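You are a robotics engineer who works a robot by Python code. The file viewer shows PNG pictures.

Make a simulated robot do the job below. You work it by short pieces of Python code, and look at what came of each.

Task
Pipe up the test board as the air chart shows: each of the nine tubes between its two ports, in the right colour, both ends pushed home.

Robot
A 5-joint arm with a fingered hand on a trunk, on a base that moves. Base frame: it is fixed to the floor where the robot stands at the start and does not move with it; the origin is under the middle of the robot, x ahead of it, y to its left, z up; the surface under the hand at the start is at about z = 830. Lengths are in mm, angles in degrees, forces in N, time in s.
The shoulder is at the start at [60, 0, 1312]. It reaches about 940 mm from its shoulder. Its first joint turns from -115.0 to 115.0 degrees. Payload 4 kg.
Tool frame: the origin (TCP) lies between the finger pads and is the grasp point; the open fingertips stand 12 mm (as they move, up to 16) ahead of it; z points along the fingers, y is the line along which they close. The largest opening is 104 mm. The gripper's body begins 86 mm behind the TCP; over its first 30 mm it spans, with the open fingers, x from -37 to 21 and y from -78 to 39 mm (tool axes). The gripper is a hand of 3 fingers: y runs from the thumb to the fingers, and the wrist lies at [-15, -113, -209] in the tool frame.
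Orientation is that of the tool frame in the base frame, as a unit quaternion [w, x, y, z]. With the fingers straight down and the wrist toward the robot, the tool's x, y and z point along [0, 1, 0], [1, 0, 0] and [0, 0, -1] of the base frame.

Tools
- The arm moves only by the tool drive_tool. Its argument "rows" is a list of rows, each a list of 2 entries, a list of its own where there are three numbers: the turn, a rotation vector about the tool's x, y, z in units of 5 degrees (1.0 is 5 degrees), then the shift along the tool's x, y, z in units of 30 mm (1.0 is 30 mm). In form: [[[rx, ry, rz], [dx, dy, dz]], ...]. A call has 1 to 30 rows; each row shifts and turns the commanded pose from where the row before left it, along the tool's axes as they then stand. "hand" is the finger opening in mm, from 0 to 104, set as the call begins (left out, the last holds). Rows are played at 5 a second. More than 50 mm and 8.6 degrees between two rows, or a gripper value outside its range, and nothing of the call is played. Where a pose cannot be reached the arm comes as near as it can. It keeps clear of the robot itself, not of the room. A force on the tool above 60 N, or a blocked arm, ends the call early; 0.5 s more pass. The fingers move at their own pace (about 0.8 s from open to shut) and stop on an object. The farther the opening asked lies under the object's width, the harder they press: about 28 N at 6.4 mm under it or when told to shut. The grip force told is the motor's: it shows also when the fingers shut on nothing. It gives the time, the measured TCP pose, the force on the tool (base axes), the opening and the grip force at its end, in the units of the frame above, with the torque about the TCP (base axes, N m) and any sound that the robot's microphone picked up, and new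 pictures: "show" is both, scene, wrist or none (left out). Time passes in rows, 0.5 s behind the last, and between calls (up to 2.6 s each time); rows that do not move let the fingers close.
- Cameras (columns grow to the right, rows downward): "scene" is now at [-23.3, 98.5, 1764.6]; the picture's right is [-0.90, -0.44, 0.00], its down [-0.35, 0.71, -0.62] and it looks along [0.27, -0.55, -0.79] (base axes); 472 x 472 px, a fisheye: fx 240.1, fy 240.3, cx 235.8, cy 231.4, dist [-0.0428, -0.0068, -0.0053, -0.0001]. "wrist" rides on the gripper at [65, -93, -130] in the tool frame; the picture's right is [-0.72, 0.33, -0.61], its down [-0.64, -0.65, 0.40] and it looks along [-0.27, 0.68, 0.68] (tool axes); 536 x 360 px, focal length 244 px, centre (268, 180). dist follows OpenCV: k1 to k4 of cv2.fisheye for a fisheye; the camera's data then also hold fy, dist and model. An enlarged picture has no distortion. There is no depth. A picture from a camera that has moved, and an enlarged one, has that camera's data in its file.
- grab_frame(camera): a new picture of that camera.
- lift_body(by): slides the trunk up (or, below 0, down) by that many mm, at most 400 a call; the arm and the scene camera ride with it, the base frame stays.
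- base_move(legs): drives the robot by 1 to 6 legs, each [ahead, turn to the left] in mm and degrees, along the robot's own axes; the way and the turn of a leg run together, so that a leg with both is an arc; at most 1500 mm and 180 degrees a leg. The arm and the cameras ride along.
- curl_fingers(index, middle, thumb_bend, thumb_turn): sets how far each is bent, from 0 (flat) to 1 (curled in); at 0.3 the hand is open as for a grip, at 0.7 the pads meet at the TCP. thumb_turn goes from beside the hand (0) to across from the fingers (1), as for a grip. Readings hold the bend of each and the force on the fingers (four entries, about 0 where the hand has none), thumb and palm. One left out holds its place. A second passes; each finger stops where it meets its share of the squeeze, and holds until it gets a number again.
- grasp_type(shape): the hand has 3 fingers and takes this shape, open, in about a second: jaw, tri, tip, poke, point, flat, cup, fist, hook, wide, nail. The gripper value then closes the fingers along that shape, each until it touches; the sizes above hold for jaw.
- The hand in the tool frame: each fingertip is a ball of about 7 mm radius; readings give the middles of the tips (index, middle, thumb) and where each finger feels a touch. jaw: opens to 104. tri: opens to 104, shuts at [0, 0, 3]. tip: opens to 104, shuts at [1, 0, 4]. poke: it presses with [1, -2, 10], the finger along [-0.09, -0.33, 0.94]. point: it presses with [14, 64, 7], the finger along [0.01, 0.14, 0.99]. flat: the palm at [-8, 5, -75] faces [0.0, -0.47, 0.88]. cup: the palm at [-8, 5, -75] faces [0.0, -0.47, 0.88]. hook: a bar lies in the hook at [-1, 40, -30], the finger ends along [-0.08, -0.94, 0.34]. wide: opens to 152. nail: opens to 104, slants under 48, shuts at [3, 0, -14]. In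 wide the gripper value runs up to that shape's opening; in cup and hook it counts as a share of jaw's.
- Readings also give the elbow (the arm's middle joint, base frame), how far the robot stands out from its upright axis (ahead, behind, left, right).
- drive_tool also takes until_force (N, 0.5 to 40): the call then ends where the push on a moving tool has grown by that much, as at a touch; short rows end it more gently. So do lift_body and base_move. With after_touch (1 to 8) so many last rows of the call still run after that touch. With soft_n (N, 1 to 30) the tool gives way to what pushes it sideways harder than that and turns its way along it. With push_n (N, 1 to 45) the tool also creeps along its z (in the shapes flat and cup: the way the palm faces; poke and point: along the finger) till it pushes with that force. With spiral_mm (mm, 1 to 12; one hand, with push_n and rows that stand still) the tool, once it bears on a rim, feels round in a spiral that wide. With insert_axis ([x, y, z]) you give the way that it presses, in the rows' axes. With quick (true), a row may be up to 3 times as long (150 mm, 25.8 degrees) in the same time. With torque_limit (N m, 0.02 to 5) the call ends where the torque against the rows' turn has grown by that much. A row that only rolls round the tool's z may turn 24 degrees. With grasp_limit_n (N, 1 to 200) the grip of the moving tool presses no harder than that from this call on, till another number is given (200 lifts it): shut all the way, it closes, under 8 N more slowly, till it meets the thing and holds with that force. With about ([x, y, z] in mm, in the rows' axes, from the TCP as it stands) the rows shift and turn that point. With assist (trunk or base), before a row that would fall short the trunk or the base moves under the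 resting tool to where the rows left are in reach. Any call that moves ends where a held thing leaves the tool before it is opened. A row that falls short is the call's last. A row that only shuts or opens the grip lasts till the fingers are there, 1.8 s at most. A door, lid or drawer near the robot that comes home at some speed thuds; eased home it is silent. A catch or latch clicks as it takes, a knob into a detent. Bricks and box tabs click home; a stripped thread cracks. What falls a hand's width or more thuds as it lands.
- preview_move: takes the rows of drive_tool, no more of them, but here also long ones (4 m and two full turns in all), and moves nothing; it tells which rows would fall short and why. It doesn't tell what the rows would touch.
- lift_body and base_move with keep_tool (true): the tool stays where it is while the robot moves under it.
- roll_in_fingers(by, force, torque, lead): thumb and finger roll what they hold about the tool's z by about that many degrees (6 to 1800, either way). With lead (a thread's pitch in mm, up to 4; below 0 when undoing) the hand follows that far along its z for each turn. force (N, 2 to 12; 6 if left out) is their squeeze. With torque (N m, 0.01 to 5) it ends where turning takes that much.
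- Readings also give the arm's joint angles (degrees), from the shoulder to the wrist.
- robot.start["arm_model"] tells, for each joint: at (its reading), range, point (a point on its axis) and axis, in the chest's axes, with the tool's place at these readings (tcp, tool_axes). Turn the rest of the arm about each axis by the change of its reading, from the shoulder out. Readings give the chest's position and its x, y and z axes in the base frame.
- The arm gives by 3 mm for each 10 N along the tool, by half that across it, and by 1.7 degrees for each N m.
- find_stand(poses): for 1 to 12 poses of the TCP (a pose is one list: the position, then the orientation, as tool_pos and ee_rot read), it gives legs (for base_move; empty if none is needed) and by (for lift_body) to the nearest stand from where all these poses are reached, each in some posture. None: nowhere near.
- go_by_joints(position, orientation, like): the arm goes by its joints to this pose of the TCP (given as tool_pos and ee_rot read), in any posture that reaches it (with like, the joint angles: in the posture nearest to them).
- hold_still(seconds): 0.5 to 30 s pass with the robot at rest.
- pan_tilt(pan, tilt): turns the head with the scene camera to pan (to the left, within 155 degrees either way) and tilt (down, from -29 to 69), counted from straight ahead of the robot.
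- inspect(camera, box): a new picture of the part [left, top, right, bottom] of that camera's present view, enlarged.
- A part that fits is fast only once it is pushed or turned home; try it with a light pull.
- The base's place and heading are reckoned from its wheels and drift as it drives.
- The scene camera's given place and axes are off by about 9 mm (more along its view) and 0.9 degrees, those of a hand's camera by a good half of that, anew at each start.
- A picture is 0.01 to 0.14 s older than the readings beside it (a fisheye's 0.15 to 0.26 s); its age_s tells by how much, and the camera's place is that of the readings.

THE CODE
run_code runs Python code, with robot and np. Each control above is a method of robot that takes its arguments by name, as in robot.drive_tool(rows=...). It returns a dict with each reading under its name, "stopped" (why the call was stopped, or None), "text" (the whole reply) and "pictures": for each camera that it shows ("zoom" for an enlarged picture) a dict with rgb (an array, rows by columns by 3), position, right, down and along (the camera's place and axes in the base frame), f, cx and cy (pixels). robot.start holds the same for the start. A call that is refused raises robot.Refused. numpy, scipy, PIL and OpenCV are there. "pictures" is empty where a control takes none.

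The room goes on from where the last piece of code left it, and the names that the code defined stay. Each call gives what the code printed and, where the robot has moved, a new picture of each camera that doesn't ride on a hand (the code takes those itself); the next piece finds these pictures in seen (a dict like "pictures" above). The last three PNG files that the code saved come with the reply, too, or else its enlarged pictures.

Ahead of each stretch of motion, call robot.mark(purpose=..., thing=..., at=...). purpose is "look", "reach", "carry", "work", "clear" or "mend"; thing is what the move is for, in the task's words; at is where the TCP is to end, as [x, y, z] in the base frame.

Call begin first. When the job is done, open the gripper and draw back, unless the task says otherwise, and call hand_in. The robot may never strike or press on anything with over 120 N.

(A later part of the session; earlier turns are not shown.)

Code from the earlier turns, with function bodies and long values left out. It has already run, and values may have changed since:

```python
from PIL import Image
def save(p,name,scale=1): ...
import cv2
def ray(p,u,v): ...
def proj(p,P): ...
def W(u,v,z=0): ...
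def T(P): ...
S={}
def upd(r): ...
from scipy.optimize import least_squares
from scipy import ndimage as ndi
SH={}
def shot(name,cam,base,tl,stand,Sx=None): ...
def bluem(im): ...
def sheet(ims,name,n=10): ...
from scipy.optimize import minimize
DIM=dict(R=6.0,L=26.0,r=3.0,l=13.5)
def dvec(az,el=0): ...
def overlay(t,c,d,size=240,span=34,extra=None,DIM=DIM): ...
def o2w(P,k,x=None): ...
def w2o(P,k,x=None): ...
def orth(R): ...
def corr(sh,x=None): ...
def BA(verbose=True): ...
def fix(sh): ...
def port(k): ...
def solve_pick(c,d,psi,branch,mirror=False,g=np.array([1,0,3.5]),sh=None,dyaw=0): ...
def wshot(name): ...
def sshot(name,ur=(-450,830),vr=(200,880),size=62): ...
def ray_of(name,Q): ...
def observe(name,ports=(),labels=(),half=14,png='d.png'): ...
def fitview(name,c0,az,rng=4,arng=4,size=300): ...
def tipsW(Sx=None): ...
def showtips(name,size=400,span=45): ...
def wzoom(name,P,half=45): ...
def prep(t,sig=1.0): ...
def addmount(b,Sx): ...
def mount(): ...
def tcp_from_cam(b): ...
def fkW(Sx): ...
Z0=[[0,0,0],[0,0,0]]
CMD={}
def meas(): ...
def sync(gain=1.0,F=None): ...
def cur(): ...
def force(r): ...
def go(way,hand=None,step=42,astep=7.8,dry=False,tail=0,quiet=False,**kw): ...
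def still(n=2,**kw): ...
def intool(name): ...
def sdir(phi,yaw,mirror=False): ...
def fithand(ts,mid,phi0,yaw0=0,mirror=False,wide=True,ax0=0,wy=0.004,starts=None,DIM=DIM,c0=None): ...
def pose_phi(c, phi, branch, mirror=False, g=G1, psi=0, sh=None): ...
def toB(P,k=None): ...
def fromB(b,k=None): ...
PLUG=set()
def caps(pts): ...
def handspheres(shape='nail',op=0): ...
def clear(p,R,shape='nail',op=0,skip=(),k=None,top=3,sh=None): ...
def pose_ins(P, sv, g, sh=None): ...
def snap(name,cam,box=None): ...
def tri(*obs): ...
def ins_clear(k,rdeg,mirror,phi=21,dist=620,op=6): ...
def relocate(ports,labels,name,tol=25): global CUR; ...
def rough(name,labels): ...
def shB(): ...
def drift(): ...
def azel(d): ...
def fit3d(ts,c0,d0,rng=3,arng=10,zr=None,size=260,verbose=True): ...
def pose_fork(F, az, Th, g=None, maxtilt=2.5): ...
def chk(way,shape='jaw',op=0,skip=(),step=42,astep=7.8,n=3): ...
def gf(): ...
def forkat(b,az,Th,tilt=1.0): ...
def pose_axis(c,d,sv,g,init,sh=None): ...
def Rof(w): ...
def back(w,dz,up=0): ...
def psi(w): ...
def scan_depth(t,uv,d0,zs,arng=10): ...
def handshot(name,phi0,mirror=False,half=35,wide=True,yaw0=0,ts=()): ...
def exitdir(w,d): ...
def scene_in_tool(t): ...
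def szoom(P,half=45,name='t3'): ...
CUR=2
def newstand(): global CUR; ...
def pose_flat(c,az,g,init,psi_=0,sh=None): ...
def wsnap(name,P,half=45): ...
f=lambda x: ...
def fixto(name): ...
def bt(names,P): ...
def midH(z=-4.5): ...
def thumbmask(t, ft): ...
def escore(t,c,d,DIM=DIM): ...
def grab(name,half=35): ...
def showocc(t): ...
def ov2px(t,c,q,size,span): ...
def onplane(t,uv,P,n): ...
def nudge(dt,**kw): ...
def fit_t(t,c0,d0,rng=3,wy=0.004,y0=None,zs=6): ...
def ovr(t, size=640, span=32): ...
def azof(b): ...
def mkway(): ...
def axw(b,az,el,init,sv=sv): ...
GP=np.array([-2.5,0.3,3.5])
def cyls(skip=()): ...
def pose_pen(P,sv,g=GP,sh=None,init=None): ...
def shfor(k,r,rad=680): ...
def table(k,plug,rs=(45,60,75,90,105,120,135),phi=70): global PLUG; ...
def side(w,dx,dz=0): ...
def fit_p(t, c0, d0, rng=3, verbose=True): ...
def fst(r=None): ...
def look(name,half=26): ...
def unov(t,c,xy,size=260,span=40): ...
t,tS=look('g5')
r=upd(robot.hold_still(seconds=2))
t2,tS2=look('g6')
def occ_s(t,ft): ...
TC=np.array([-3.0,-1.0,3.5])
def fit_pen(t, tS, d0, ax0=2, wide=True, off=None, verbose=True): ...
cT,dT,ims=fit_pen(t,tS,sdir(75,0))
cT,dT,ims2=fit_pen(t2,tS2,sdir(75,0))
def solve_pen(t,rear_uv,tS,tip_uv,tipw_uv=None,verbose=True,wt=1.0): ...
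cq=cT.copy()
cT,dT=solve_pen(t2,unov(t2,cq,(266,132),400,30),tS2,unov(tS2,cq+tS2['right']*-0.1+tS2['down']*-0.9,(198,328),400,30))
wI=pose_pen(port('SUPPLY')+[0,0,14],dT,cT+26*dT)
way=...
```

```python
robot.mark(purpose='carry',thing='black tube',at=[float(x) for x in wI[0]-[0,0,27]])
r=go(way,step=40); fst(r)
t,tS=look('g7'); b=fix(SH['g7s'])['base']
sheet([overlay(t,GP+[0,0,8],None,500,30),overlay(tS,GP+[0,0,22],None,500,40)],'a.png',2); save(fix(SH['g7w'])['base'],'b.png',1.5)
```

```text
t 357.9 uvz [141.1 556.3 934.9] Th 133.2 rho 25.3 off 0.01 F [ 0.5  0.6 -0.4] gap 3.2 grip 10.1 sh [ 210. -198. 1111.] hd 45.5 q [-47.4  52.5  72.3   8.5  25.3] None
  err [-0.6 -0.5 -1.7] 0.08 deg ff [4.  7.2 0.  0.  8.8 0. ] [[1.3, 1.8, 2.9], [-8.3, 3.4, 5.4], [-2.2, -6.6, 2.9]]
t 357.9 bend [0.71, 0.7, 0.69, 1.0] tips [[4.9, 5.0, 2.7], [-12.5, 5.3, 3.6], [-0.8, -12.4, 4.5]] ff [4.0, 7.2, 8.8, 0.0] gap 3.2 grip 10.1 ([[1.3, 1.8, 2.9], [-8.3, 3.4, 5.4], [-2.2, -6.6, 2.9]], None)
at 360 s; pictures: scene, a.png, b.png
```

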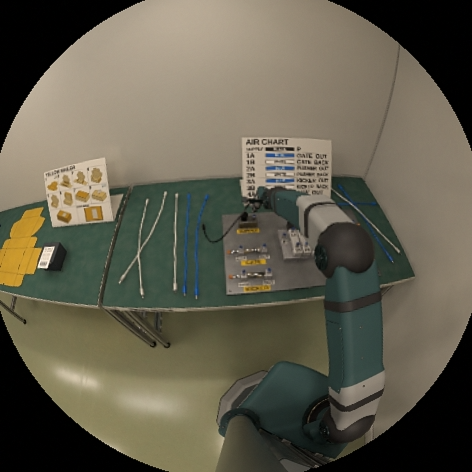

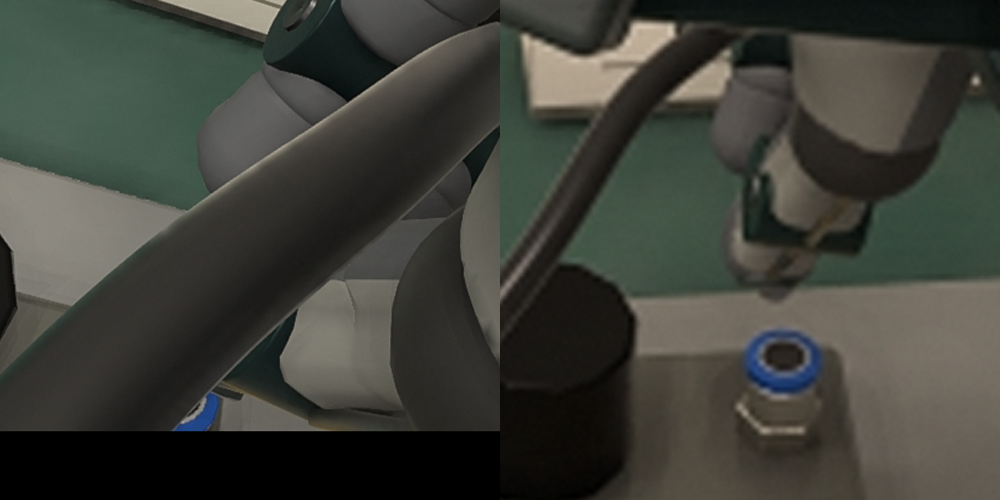

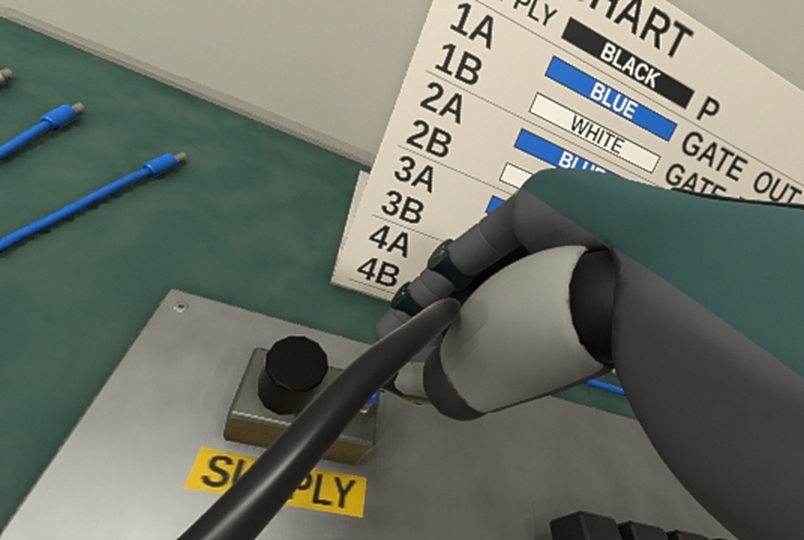

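```python
def tip_on_sphere(tS,uv,Lr):
    d=ray(tS,*uv); o=tS['position']; b=d@(o-TC); disc=b*b-((o-TC)@(o-TC)-Lr*Lr); s1=-b+np.sqrt(disc); s0=-b-np.sqrt(disc)
    P=[o+d*s for s in (s0,s1)]; return min(P,key=lambda p:np.linalg.norm(p-(cT+26*dT)))
p,R=meas(); Lr=np.linalg.norm(cT+26*dT-TC)
Pp=R.T@(port('SUPPLY')-p); print('port in tool',Pp.round(1),'pred uv',proj(tS,Pp),'seen',unov(tS,GP+[0,0,22],(284,356),500,40))
for yy in (285,289,293):
    tip=tip_on_sphere(tS,unov(tS,GP+[0,0,22],(276,yy),500,40),Lr); d=(tip-TC)/Lr
    print(tip.round(1),'phi %.1f yaw %.1f'%(np.degrees(np.arctan2(d[2],-d[0])),np.degrees(np.arcsin(d[1]))),'tip-port',T(R@(tip-Pp)).round(1))
print('view',azel(R@ray(tS,236,236)),toB(p+R@tS['position']))
Image.fromarray(overlay(tS,cT,dT,800,30)).save('a.png'); save(fix(SH['g7s'])['base'],'b.png',2)
```

```text
port in tool [-15.5  -4.7  40.2] pred uv [237.25435341 295.03726684] seen (np.float64(235.96704072393277), np.float64(296.65911034766617))
[-8.8 -1.4 29.5] phi 77.5 yaw -1.0 tip-port [-2.3  2.7 12.6]
[-8.9 -2.3 29.5] phi 77.3 yaw -2.7 tip-port [-2.5  1.9 12.5]
[-9.  -3.1 29.4] phi 77.0 yaw -4.5 tip-port [-2.6  1.1 12.5]
view (np.float64(77.70085247608569), np.float64(-44.32352185634261)) [  -5.77479889  -93.34636617 1577.04794376]
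at 360 s; pictures: a.png, b.png
```

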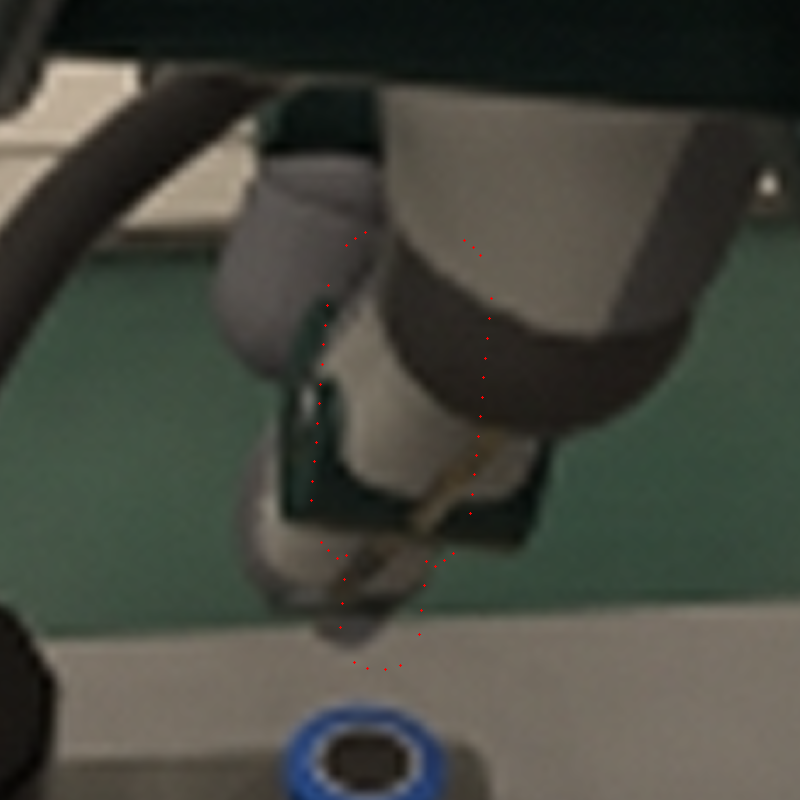

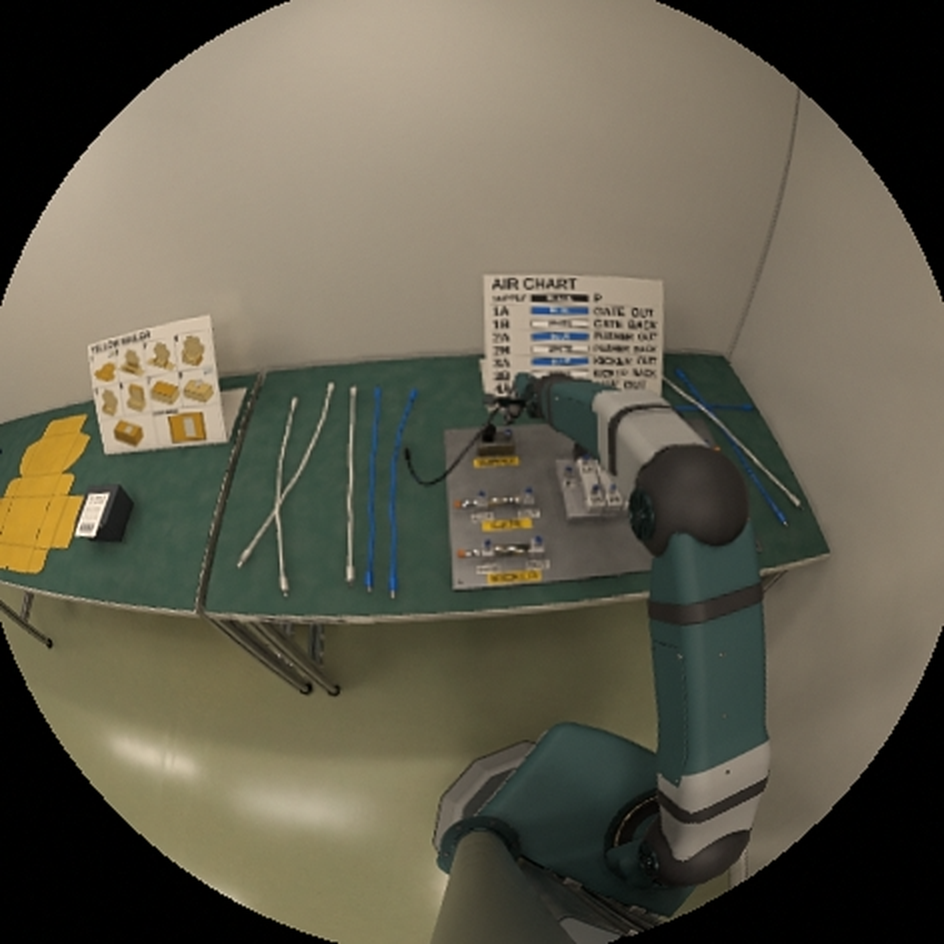

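```python
tip=np.array([-8.9,-2.3,29.5]); dT=(tip-TC)/np.linalg.norm(tip-TC); cT=tip-26*dT
wI=pose_pen(port('SUPPLY')+[0,0,2.5],dT,tip,init=(135,20))
r=go([wI],step=15); fst(r)
t,tS=look('g8'); p,R=meas(); Pp=R.T@(port('SUPPLY')-p); print('tip-port',T(R@(tip-Pp)).round(1))
sheet([overlay(t,GP+[0,0,8],None,600,30),overlay(tS,cT+20*dT,None,600,20,extra=[(tip,3),(Pp,0.5)])],'a.png',2)
```

```text
t 363.5 uvz [140.2 556.8 925.1] Th 138.6 rho 19.7 off -0.17 F [-1.  -0.5 -0.5] gap 2.6 grip 10.7 sh [ 210. -198. 1112.] hd 45.5 q [-47.6  55.4  65.8  17.2  19.7] None
  err [-0.6 -0.6  0.3] 0.18 deg ff [4.  7.9 0.1 0.1 9.3 0. ] [[0.8, 1.2, 2.4], [-8.5, 3.1, 6.5], [-1.4, -6.1, 2.2]]
t 363.5 bend [0.71, 0.7, 0.69, 1.0] tips [[5.2, 3.3, 2.2], [-12.5, 5.3, 3.6], [-0.8, -12.4, 4.5]] ff [4.0, 7.9, 9.3, 0.0] gap 2.6 grip 10.7 ([[0.8, 1.2, 2.4], [-8.5, 3.1, 6.5], [-1.4, -6.1, 2.2]], None)
tip-port [-0.6 -0.6  2.8]
at 365 s; pictures: scene, a.png
```

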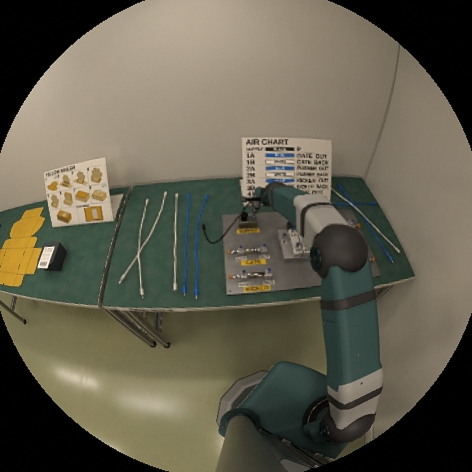

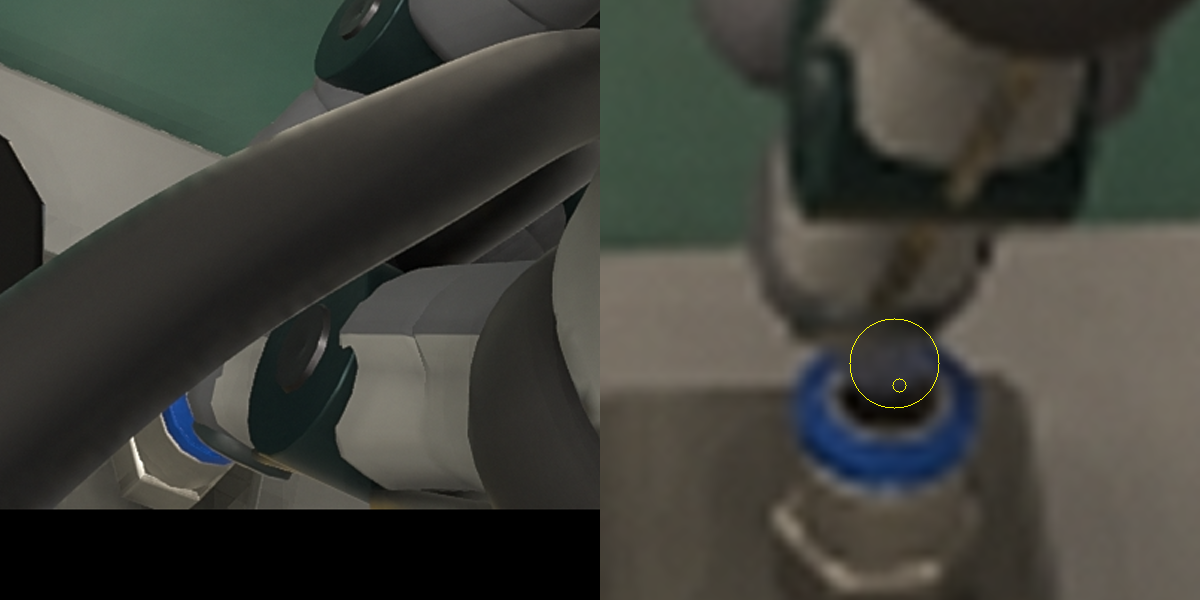

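```python
def down(mm,step=2.0,sgn=1,**kw):
    n=int(np.ceil(abs(mm)/step)); dl=CMD['R'].T@np.array([0,0,-mm/n]); rows=[[[0,0,0],[float(x) for x in dl/30]]]*n+[Z0]*kw.pop('tail',0)
    r=upd(robot.drive_tool(rows=rows,**kw)); F=force(r)
    if r['stopped'] or 'push_n' in kw: sync(1,F if np.linalg.norm(F)>2.5 else None)
    else: CMD['p']=CMD['p']+[0,0,-mm]
    return r
def depth(k,tip=None):
    p,R=meas(); tp=cT+26*dT if tip is None else tip; return T(p+R@tp-port(k)).round(1)
robot.mark(purpose='work',thing='black tube',at=[float(x) for x in wI[0]-[0,0,16]])
r=down(16,2,until_force=4); fst(r); print('tip-port',depth('SUPPLY'),'F',T(force(r)).round(1),r.get('sound'),r['text'].split('\n')[0])
t,tS=look('g9'); p,R=meas(); Pp=R.T@(port('SUPPLY')-p)
sheet([overlay(t,GP+[0,0,8],None,600,30),overlay(tS,cT+20*dT,None,600,20,extra=[(tip,3),(Pp,0.5)])],'a.png',2)
```

```text
t 367.3 bend [0.71, 0.7, 0.69, 1.0] tips [[5.9, 4.1, 1.7], [-12.5, 6.5, 3.4], [-0.8, -12.4, 4.5]] ff [4.2, 7.8, 9.6, 0.1] gap 2.5 grip 10.8 ([[0.7, 1.2, 1.8], [-7.5, 2.6, 5.5], [-2.5, -7.0, 2.6]], "stopped in row 6: the force on the tool changed by as much as was asked; the commanded pose now lies on the row's line, as far along as the tool got")
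tip-port [ 0.1 -1.1 -4.9] F [-1.  -0.4  0.1] None clock: 367.3
at 367 s; pictures: scene, a.png
```

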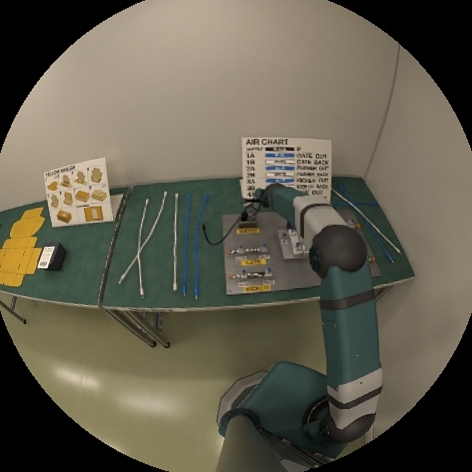

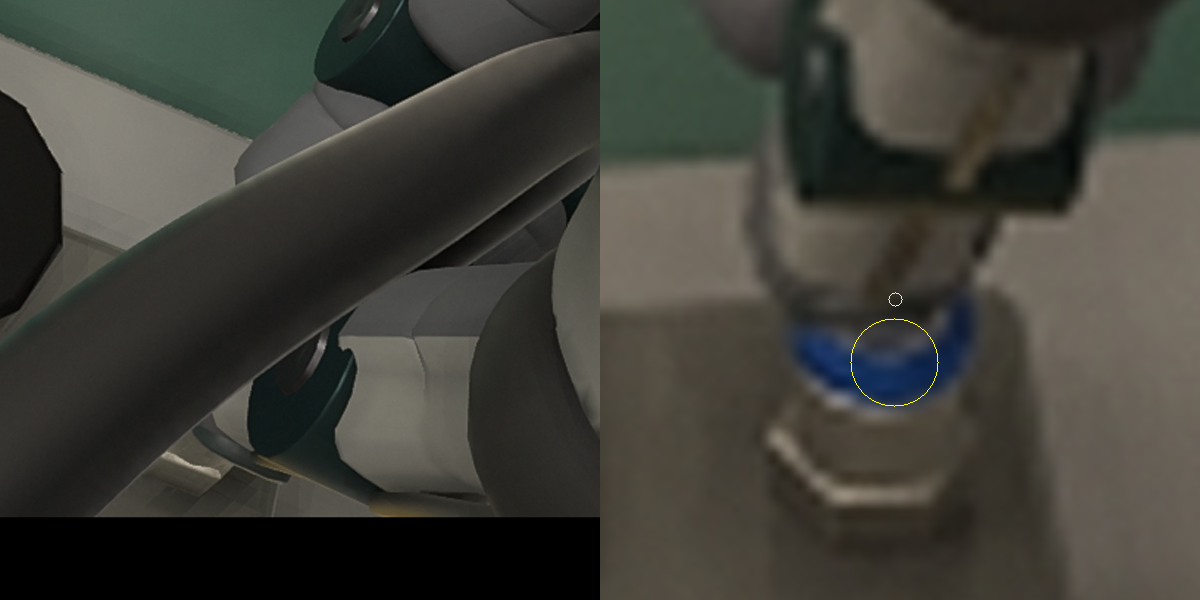

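```python
dn=[float(x) for x in CMD['R'].T@np.array([0,0,-1.])]
def rep(r,k): print('t',S['clock'],'tip-port',depth(k),'F',T(force(r)).round(1),'ff',S['finger forces'][[0,1,4]].tolist(),'tips',S['fingertips'].tolist(),'snd',r.get('sound'),r['stopped'])
r=upd(robot.drive_tool(rows=[Z0]*6,push_n=10,insert_axis=dn)); F=force(r); sync(1,F); rep(r,'SUPPLY'); print(r['text'])
```

```text
t 368.6 tip-port [ 0.  -0.9 -9. ] F [-0.1 -0.8  5.1] ff [5.2, 8.5, 10.2] tips [[5.9, 4.1, 1.7], [-12.5, 6.5, 3.4], [-0.8, -12.4, 4.5]] snd None None
clock: 368.6
tool_pos: [449.2, -357.9, 914.2]
ee_rot: [-0.027, 0.886, 0.448, 0.113]
wrist_force: [1.6, 0.9, 9.0]
mean force: [-0.71, 0.46, 5.08]
ft_torque: [0.01, 0.04, 0.01]
finger_gap: 2.2
grip_force: 12.3
shape: fingers
bend: [0.71, 0.71, 0.69, 1.0]
finger forces: [5.2, 8.5, 0.0, 0.0, 10.2, 0.0]
fingertips: [[5.9, 4.1, 1.7], [-12.5, 6.5, 3.4], [-0.8, -12.4, 4.5]]
touch: [[1.0, 0.9, 2.4], [-8.6, 2.9, 4.3], [-1.5, -6.6, 4.5]]
joint angles: [-47.6, 56.5, 0.0, 65.9, 0.0, 15.7, 19.7]
elbow: [16.2, -218.9, 1264.9]
joints allow a turn about the tool's z of: [0.0, 0.0]
trunk travel left (down, up): [-623.0, 367.0]
robot x, y, heading: [-287.1, -53.5, -68.8]
stands out: [606.0, 286.0, 603.0, 326.0]
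chest position: [-290.1, -53.2, 1110.1]
chest axes: [[0.3635, -0.9316, 0.0006], [0.9316, 0.3635, 0.0002], [-0.0004, 0.0005, 1.0]]
head pan, tilt: [37.9, 50.0]
at 369 s; pictures: scene
```

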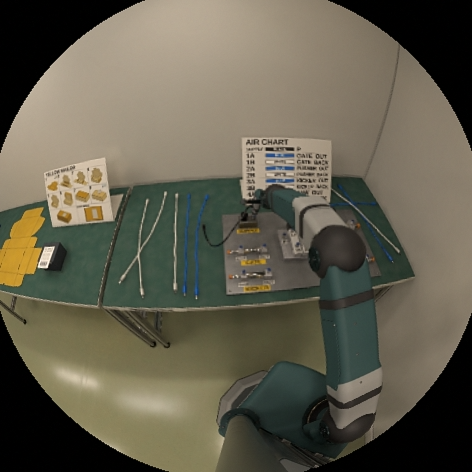

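```python
r=upd(robot.drive_tool(rows=[Z0]*6,push_n=15,insert_axis=dn)); F=force(r); sync(1,np.array(r['wrist_force'])); rep(r,'SUPPLY'); print(r['wrist_force'],[l for l in r['text'].split('\n') if 'sound' in l or 'click' in l])
t,tS=look('g10'); p,R=meas(); Pp=R.T@(port('SUPPLY')-p)
sheet([overlay(t,GP+[0,0,8],None,600,30),overlay(tS,cT+20*dT,None,600,20,extra=[(Pp,0.5)])],'a.png',2)
```

```text
t 370.1 tip-port [  0.    0.1 -12.8] F [-1.4  0.2 11.5] ff [6.5, 9.0, 10.8] tips [[5.9, 4.1, 1.7], [-12.5, 6.5, 3.4], [-0.8, -12.4, 4.5]] snd None None
[2.0, 2.0, 13.7] []
at 370 s; pictures: scene, a.png
```

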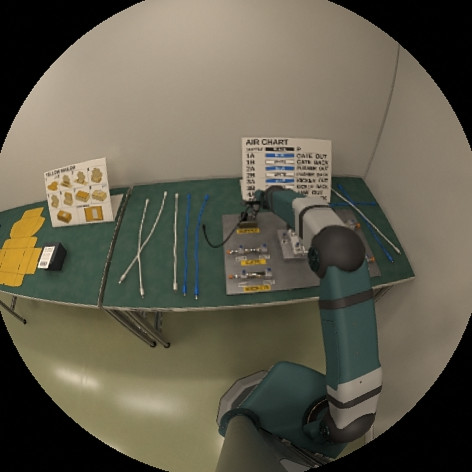

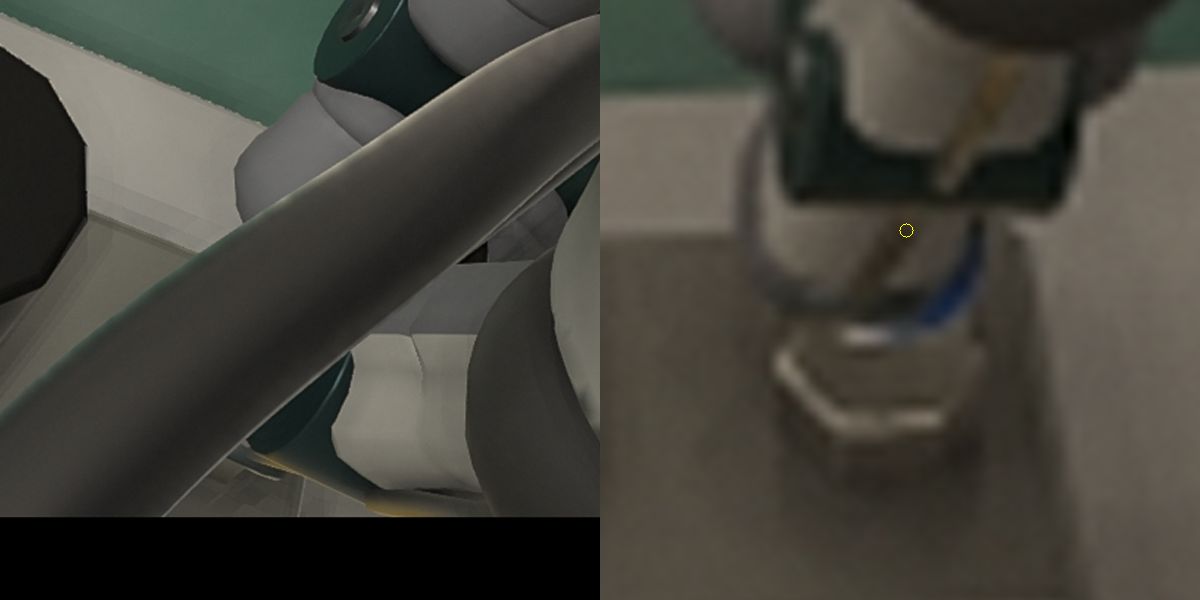

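```python
r=upd(robot.drive_tool(rows=[Z0]*5,push_n=19,insert_axis=dn)); sync(1,np.array(r['wrist_force'])); rep(r,'SUPPLY'); print(r['wrist_force'],[l for l in r['text'].split('\n') if 'sound' in l or 'click' in l])
up=[-x for x in dn]
r=upd(robot.drive_tool(rows=[Z0]*7,push_n=4,insert_axis=up)); sync(1,np.array(r['wrist_force'])); rep(r,'SUPPLY'); print(r['wrist_force'],[l for l in r['text'].split('\n') if 'sound' in l or 'click' in l])
t,tS=look('g11'); p,R=meas(); Pp=R.T@(port('SUPPLY')-p)
sheet([overlay(t,GP+[0,0,8],None,600,30),overlay(tS,cT+20*dT,None,600,20,extra=[(Pp,0.5)])],'a.png',2)
```

```text
t 371.6 tip-port [ -0.    0.3 -20.9] F [-2.4  0.6 12.9] ff [6.9, 9.6, 11.4] tips [[5.9, 4.1, 1.7], [-11.7, 3.9, 2.2], [0.0, -11.9, 4.6]] snd None None
[0.5, 2.1, 13.7] []
t 373.2 tip-port [ -0.5  -1.9 -16.3] F [-1.9 -1.1 -1.5] ff [6.2, 10.2, 16.2] tips [[5.0, 7.8, 3.2], [-11.6, 5.1, 3.4], [0.8, -9.6, 3.5]] snd None None
[-2.4, 3.0, -4.5] []
at 373 s; pictures: scene, a.png
```

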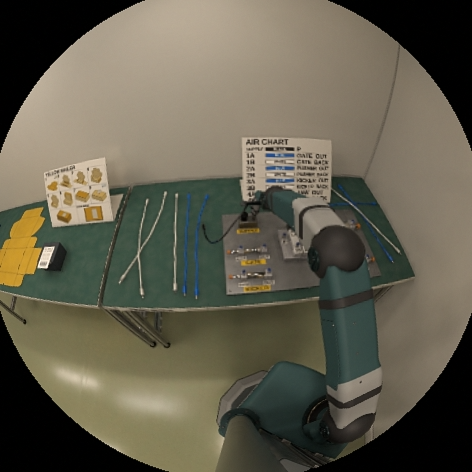

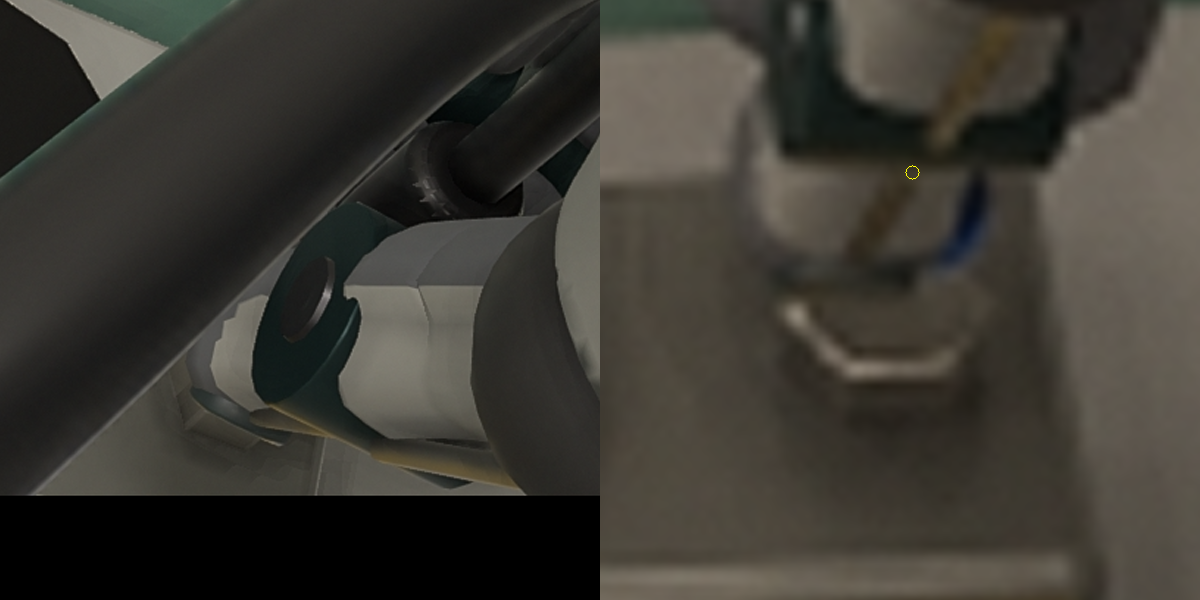

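```python
robot.mark(purpose='clear',thing='black tube',at=[float(x) for x in S['p']+W(25,0,20)])
r=upd(robot.drive_tool(rows=[Z0],hand=34)); sync(); fst(r)
p,th,rh=cur(); xh=CMD['R'][:,0]*[1,1,0]; xh/=np.linalg.norm(xh)
r=go([(p-xh*30+[0,0,16],th,rh)],step=20)
P=port('SUPPLY'); tW=wsnap('k1',P,35); tS=szoom(P,30,'k2')
sheet([overlay(x,P+[0,0,12.7],np.array([0,0,-1.]),600,30) for x in (tW,tS)],'a.png',2)
```

```text
t 374.2 bend [0.57, 0.57, 0.56, 1.0] tips [[5.8, 24.1, 4.6], [-11.6, 24.2, 4.1], [0.1, -25.4, 2.5]] ff [0.0, 0.0, 0.0, 0.0] gap 35.3 grip 0.0 ('', None)
t 376.0 uvz [172.2 550.9 924.8] Th 138.4 rho 19.3 off -0.09 F [-0.7  0.2 -0.1] gap 34.7 grip 0.1 sh [ 210. -199. 1109.] hd 45.5 q [-45.3  54.   68.6  15.9  19.4] None
  err [ 1.3 -0.4 -0.6] 0.36 deg ff [0.1 0.  0.  0.  0.  0. ]
at 376 s; pictures: scene, a.png
```

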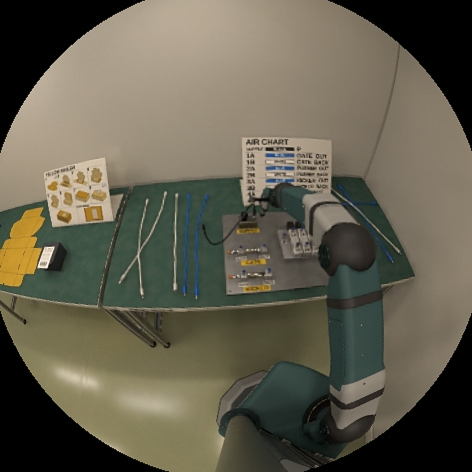

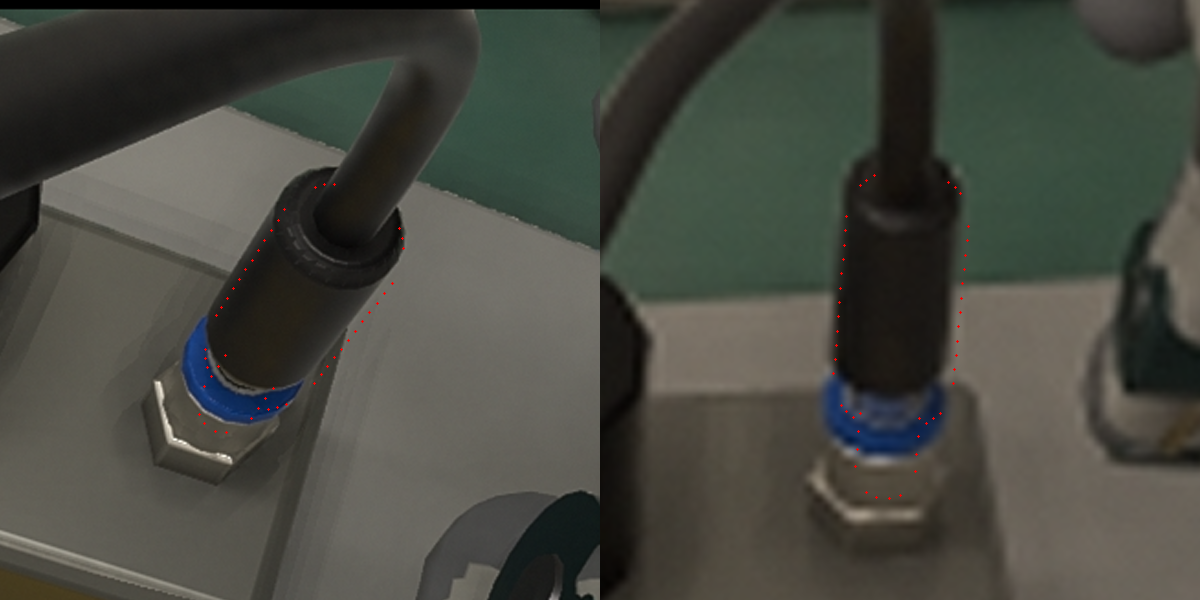

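```python
def seat(k,ts,png='a.png',h0=3):
    P=port(k); best=None; dn_=np.array([0,0,-1.])
    for t in ts: prep(t,round(max(0.8,0.35*t['f']/np.linalg.norm(P-t['position'])),1))
    out=[];ims=[]
    for t in ts:
        # only the sleeve counts; the collar's place in the same picture takes out the camera's error
        D2=dict(DIM); D2['l']=0.01
        f=lambda x:-escore(t,P+[0,0,12.7+x[0]]+t['right']*x[1],dn_,D2)
        G=[(a,b) for a in np.arange(-3,14,0.5) for b in np.arange(-2,2.1,0.5)]; x=min(G,key=f); x=minimize(f,x,method='Nelder-Mead').x
        out.append(np.round(x,1).tolist()); ims.append(overlay(t,P+[0,0,12.7+x[0]]+t['right']*x[1],dn_,500,28,extra=[(P,0.4)],DIM=D2))
    if png: sheet(ims,png,len(ims))
    return out
print(DIM); print(seat('SUPPLY',[tW,tS]))
```

```text
{'R': 6.0, 'L': 25.4, 'r': 3.0, 'l': 13.3}
[[-3.4, -1.2], [-3.6, -0.7]]
at 376 s; pictures: a.png
```

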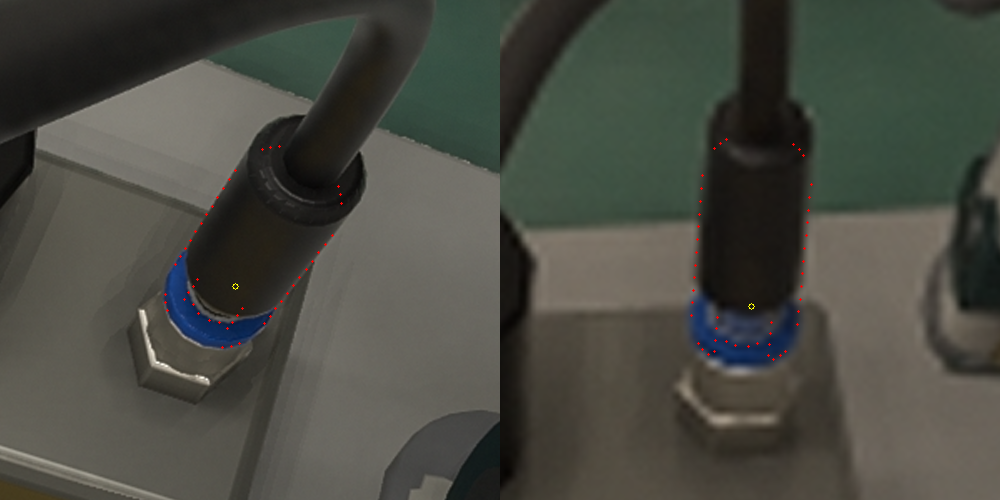

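```python
robot.mark(purpose='work',thing='black tube',at=[float(x) for x in port('SUPPLY')+[0,0,22]])
dT=sdir(79,-2); wS=pose_pen(port('SUPPLY')+[0,0,3.5+17]+W(-0.5,0,0),dT,np.array([-2.3,-1,3.5]),init=(138,19))
r=go([wS],step=20)
r=upd(robot.curl_fingers(index=0.705,middle=0.705,thumb_bend=0.73)); fst(r); print(T(force(r)).round(1))
dn=[float(x) for x in CMD['R'].T@np.array([0,0,-1.])]
z0=meas()[0][2]
for F_ in (12,18,23):
    r=upd(robot.drive_tool(rows=[Z0]*3,push_n=F_,insert_axis=dn)); sync(1,np.array(r['wrist_force'])); print(S['clock'],'dz %.1f'%(meas()[0][2]-z0),'F',T(r['wrist_force']).round(1),'ff',S['finger forces'][[0,1,4]],[k for k in r if k in('sound','sounds','heard')],r['stopped'])
    if meas()[0][2]-z0<-8: break
print(list(r.keys()))
```

```text
t 376.7 uvz [140.7 558.8 917.7] Th 139.7 rho 17.1 off -0.12 F [-0.5  0.2  0.1] gap 34.7 grip 0.1 sh [ 210. -199. 1110.] hd 45.5 q [-47.7  57.1  63.1  19.5  17.1] None
  err [-0.4  0.8  0.9] 0.08 deg ff [0. 0. 0. 0. 0. 0.] 
t 378.0 bend [0.7, 0.66, 0.7, 1.0] tips [[7.2, 5.8, 3.4], [-10.0, 10.9, 5.7], [2.1, -4.8, 3.5]] ff [2.8, 9.7, 18.5, 0.0] gap 0.0 grip 15.9 ([[4.1, 5.4, -1.1], [-8.1, 8.0, 6.0], [0.4, -0.7, 3.6]], None)
[-0.5 -4.7  0.2]
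379.0 dz -0.5 F [ -1.6 -11.5  11.6] ff [ 2.7 11.5 24.1] [] None
379.8 dz -2.0 F [ -1.9 -11.6  16.8] ff [ 3.1 11.8 25.3] [] None
380.9 dz -10.5 F [-1.5 -8.1 11.3] ff [ 0.9 11.9 20.7] [] None
['stopped', 'text', 'clock', 'tool_pos', 'ee_rot', 'wrist_force', 'mean force', 'ft_torque', 'finger_gap', 'grip_force', 'shape', 'bend', 'finger forces', 'fingertips', 'touch', 'joint angles', 'elbow', "joints allow a turn about the tool's z of", 'trunk travel left (down, up)', 'robot x, y, heading', 'stands out', 'chest position', 'chest axes', 'head pan, tilt', 'pictures']
at 381 s; pictures: scene
```

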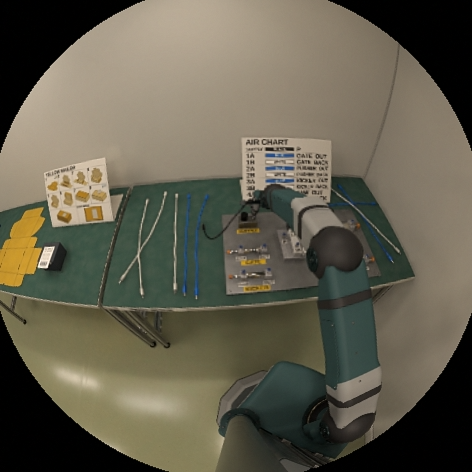

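```python
r=upd(robot.drive_tool(rows=[Z0],hand=30)); sync(); fst(r)
wS=pose_pen(port('SUPPLY')+[0,0,3.5+25.4+9]+W(-0.5,0,0),dT,np.array([3,0,3.0]),init=(138,19))
r=go([wS],step=20)
tW2=wsnap('k3',P,35); tS2=szoom(P,30,'k4')
sheet([overlay(x,P+[0,0,12.7],np.array([0,0,-1.]),600,30) for x in (tW2,tS2)],'a.png',2)
```

```text
t 382.1 bend [0.59, 0.59, 0.57, 1.0] tips [[5.4, 21.8, 4.1], [-11.3, 22.0, 3.6], [0.6, -23.2, 2.6]] ff [0.1, 0.0, 0.0, 0.0] gap 32.3 grip 0.1 ('', None)
t 383.1 uvz [145.8 555.8 932.2] Th 139.7 rho 17.2 off -0.04 F [ 0.3 -0.5 -0.3] gap 32.0 grip 0.1 sh [ 210. -199. 1110.] hd 45.5 q [-47.4  55.   64.6  20.1  17.2] None
  err [-0.4 -0.5 -0.3] 0.04 deg ff [0.1 0.  0.  0.1 0.  0. ]
at 384 s; pictures: scene, a.png
```

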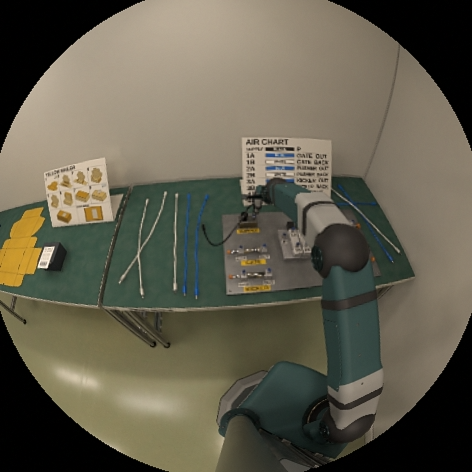

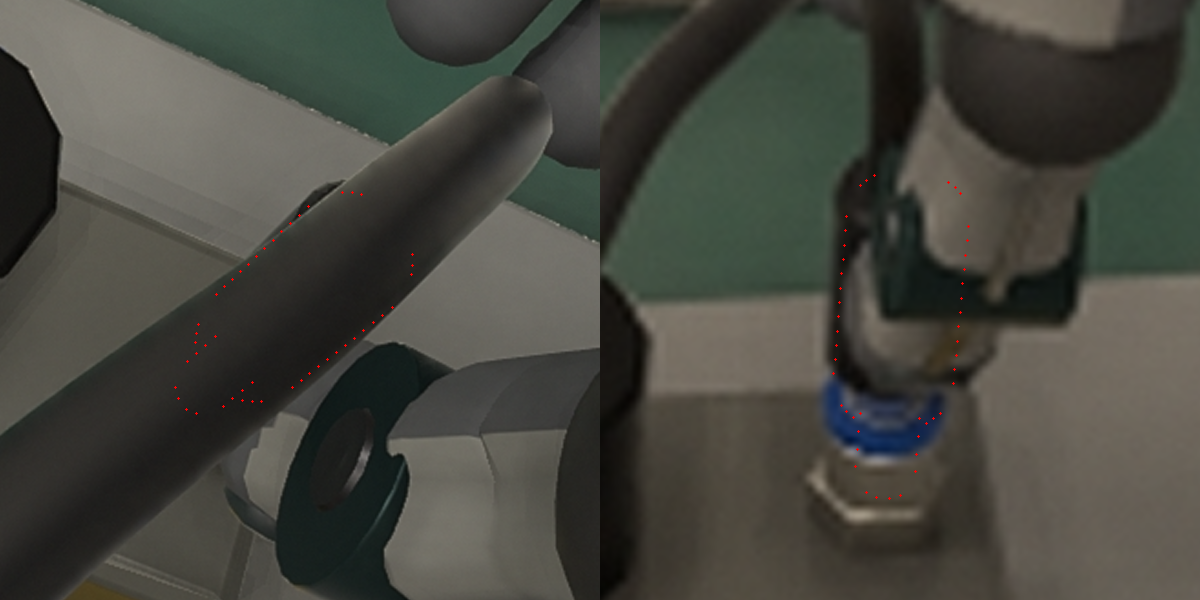

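```python
r=upd(robot.drive_tool(rows=[Z0],hand=0)); fst(r)
dn=[float(x) for x in CMD['R'].T@np.array([0,0,-1.])]
z0=meas()[0][2]; print('tips over port',(tipsW()-P)[:,2].round(1))
for F_ in (8,16,22,28,34):
    r=upd(robot.drive_tool(rows=[Z0]*3,push_n=F_,insert_axis=dn)); sync(1,np.array(r['wrist_force'])); print(S['clock'],'dz %.1f'%(meas()[0][2]-z0),'F',T(r['wrist_force']).round(1),'ff',S['finger forces'][[0,1,4]],S['fingertips'][[0,2]].tolist(),[r[k] for k in r if k not in S and k not in('stopped','text','mean force','shape','touch','elbow','pictures','stands out') and not k.startswith(('joints','trunk'))],r['stopped'])
    if meas()[0][2]-z0<-14: break
tW2=wsnap('k3',P,35); tS2=szoom(P,30,'k4')
sheet([overlay(x,P+[0,0,12.7],np.array([0,0,-1.]),600,30) for x in (tW2,tS2)],'a.png',2)
```

```text
t 385.7 bend [0.69, 0.71, 0.69, 1.0] tips [[8.1, 5.6, 5.1], [-11.0, -0.5, 3.8], [0.1, -12.3, 4.0]] ff [0.2, 0.1, 0.6, 0.1] gap 0.1 grip 4.5 ([None, None, [-0.1, -7.8, 9.1]], None)
tips over port [36.5 33.9 35.4]
386.7 dz -0.7 F [-1.  -0.3  6.9] ff [1.3 0.1 2.5] [[6.3, 4.0, 4.5], [0.0, -11.0, 4.4]] [] None
387.9 dz -2.4 F [ 0.4 -1.3 12.3] ff [3.7 0.1 4.5] [[6.3, 4.0, 4.5], [0.0, -11.0, 4.4]] [] None
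388.7 dz -7.9 F [-0.2 -0.3 18.3] ff [7.1 0.1 5.8] [[5.1, 3.9, 4.9], [0.0, -11.0, 4.4]] ['snap'] None
389.6 dz -8.5 F [ 0.8 -0.8 26.9] ff [11.4  0.   9.5] [[6.0, 4.3, 4.1], [0.0, -11.0, 4.4]] [] None
390.4 dz -8.8 F [-0.3 -1.3 32. ] ff [14.   0.1 12.5] [[6.5, 4.3, 3.9], [0.0, -11.0, 4.4]] [] None
at 390 s; pictures: scene, a.png
```

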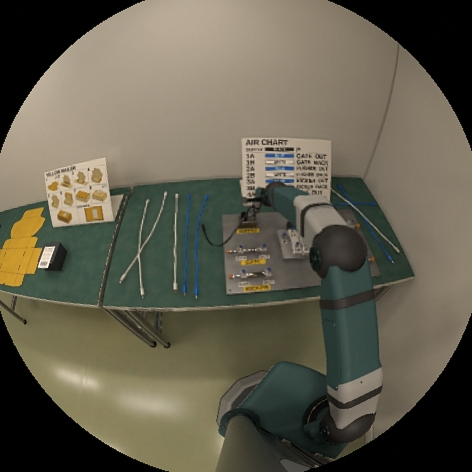

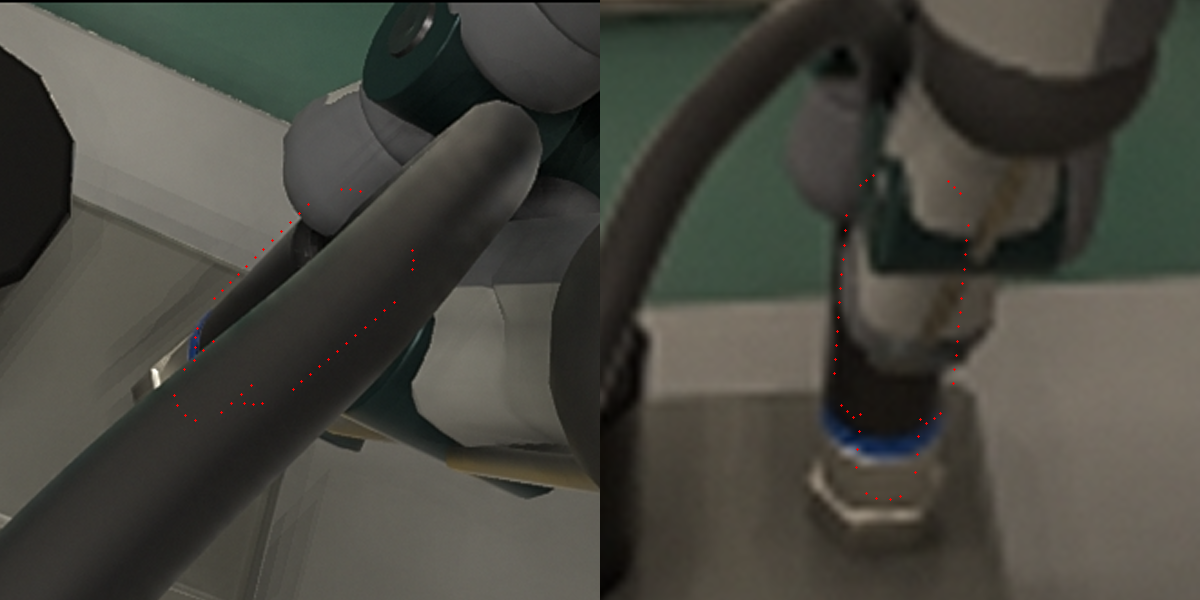

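```python
print([k for k in r.keys()])
robot.mark(purpose='clear',thing='black tube',at=[float(x) for x in fromB([175,535,965])])
r=down(-5,5,hand=34); 
p,th,rh=cur(); r=go([(p-xh*25+[0,0,12],th,rh),(p-xh*55+[0,0,45],th,rh)],step=25); PLUG.add('SUPPLY')
tS=szoom(fromB([0,490,860]),190,'k5'); save(tS,'a.png',2); w=robot.grab_frame(camera='wrist')['pictures']['wrist']; shot('k6','wrist',w,[],CUR); save(w,'b.png',1.8)
```

```text
['stopped', 'text', 'clock', 'tool_pos', 'ee_rot', 'wrist_force', 'mean force', 'ft_torque', 'finger_gap', 'grip_force', 'shape', 'bend', 'finger forces', 'fingertips', 'touch', 'joint angles', 'elbow', "joints allow a turn about the tool's z of", 'trunk travel left (down, up)', 'robot x, y, heading', 'stands out', 'chest position', 'chest axes', 'head pan, tilt', 'pictures']
t 392.7 uvz [200.5 547.3 951.7] Th 139.7 rho 17.2 off 0.01 F [0.6 0.2 0.4] gap 32.7 grip 0.1 sh [ 210. -198. 1109.] hd 45.5 q [-43.2  51.3  68.3  20.2  17.2] None
  err [  2.4   0.6 -13. ] 1.34 deg ff [0.  0.  0.1 0.  0.  0. ]
at 393 s; pictures: scene, a.png, b.png
```

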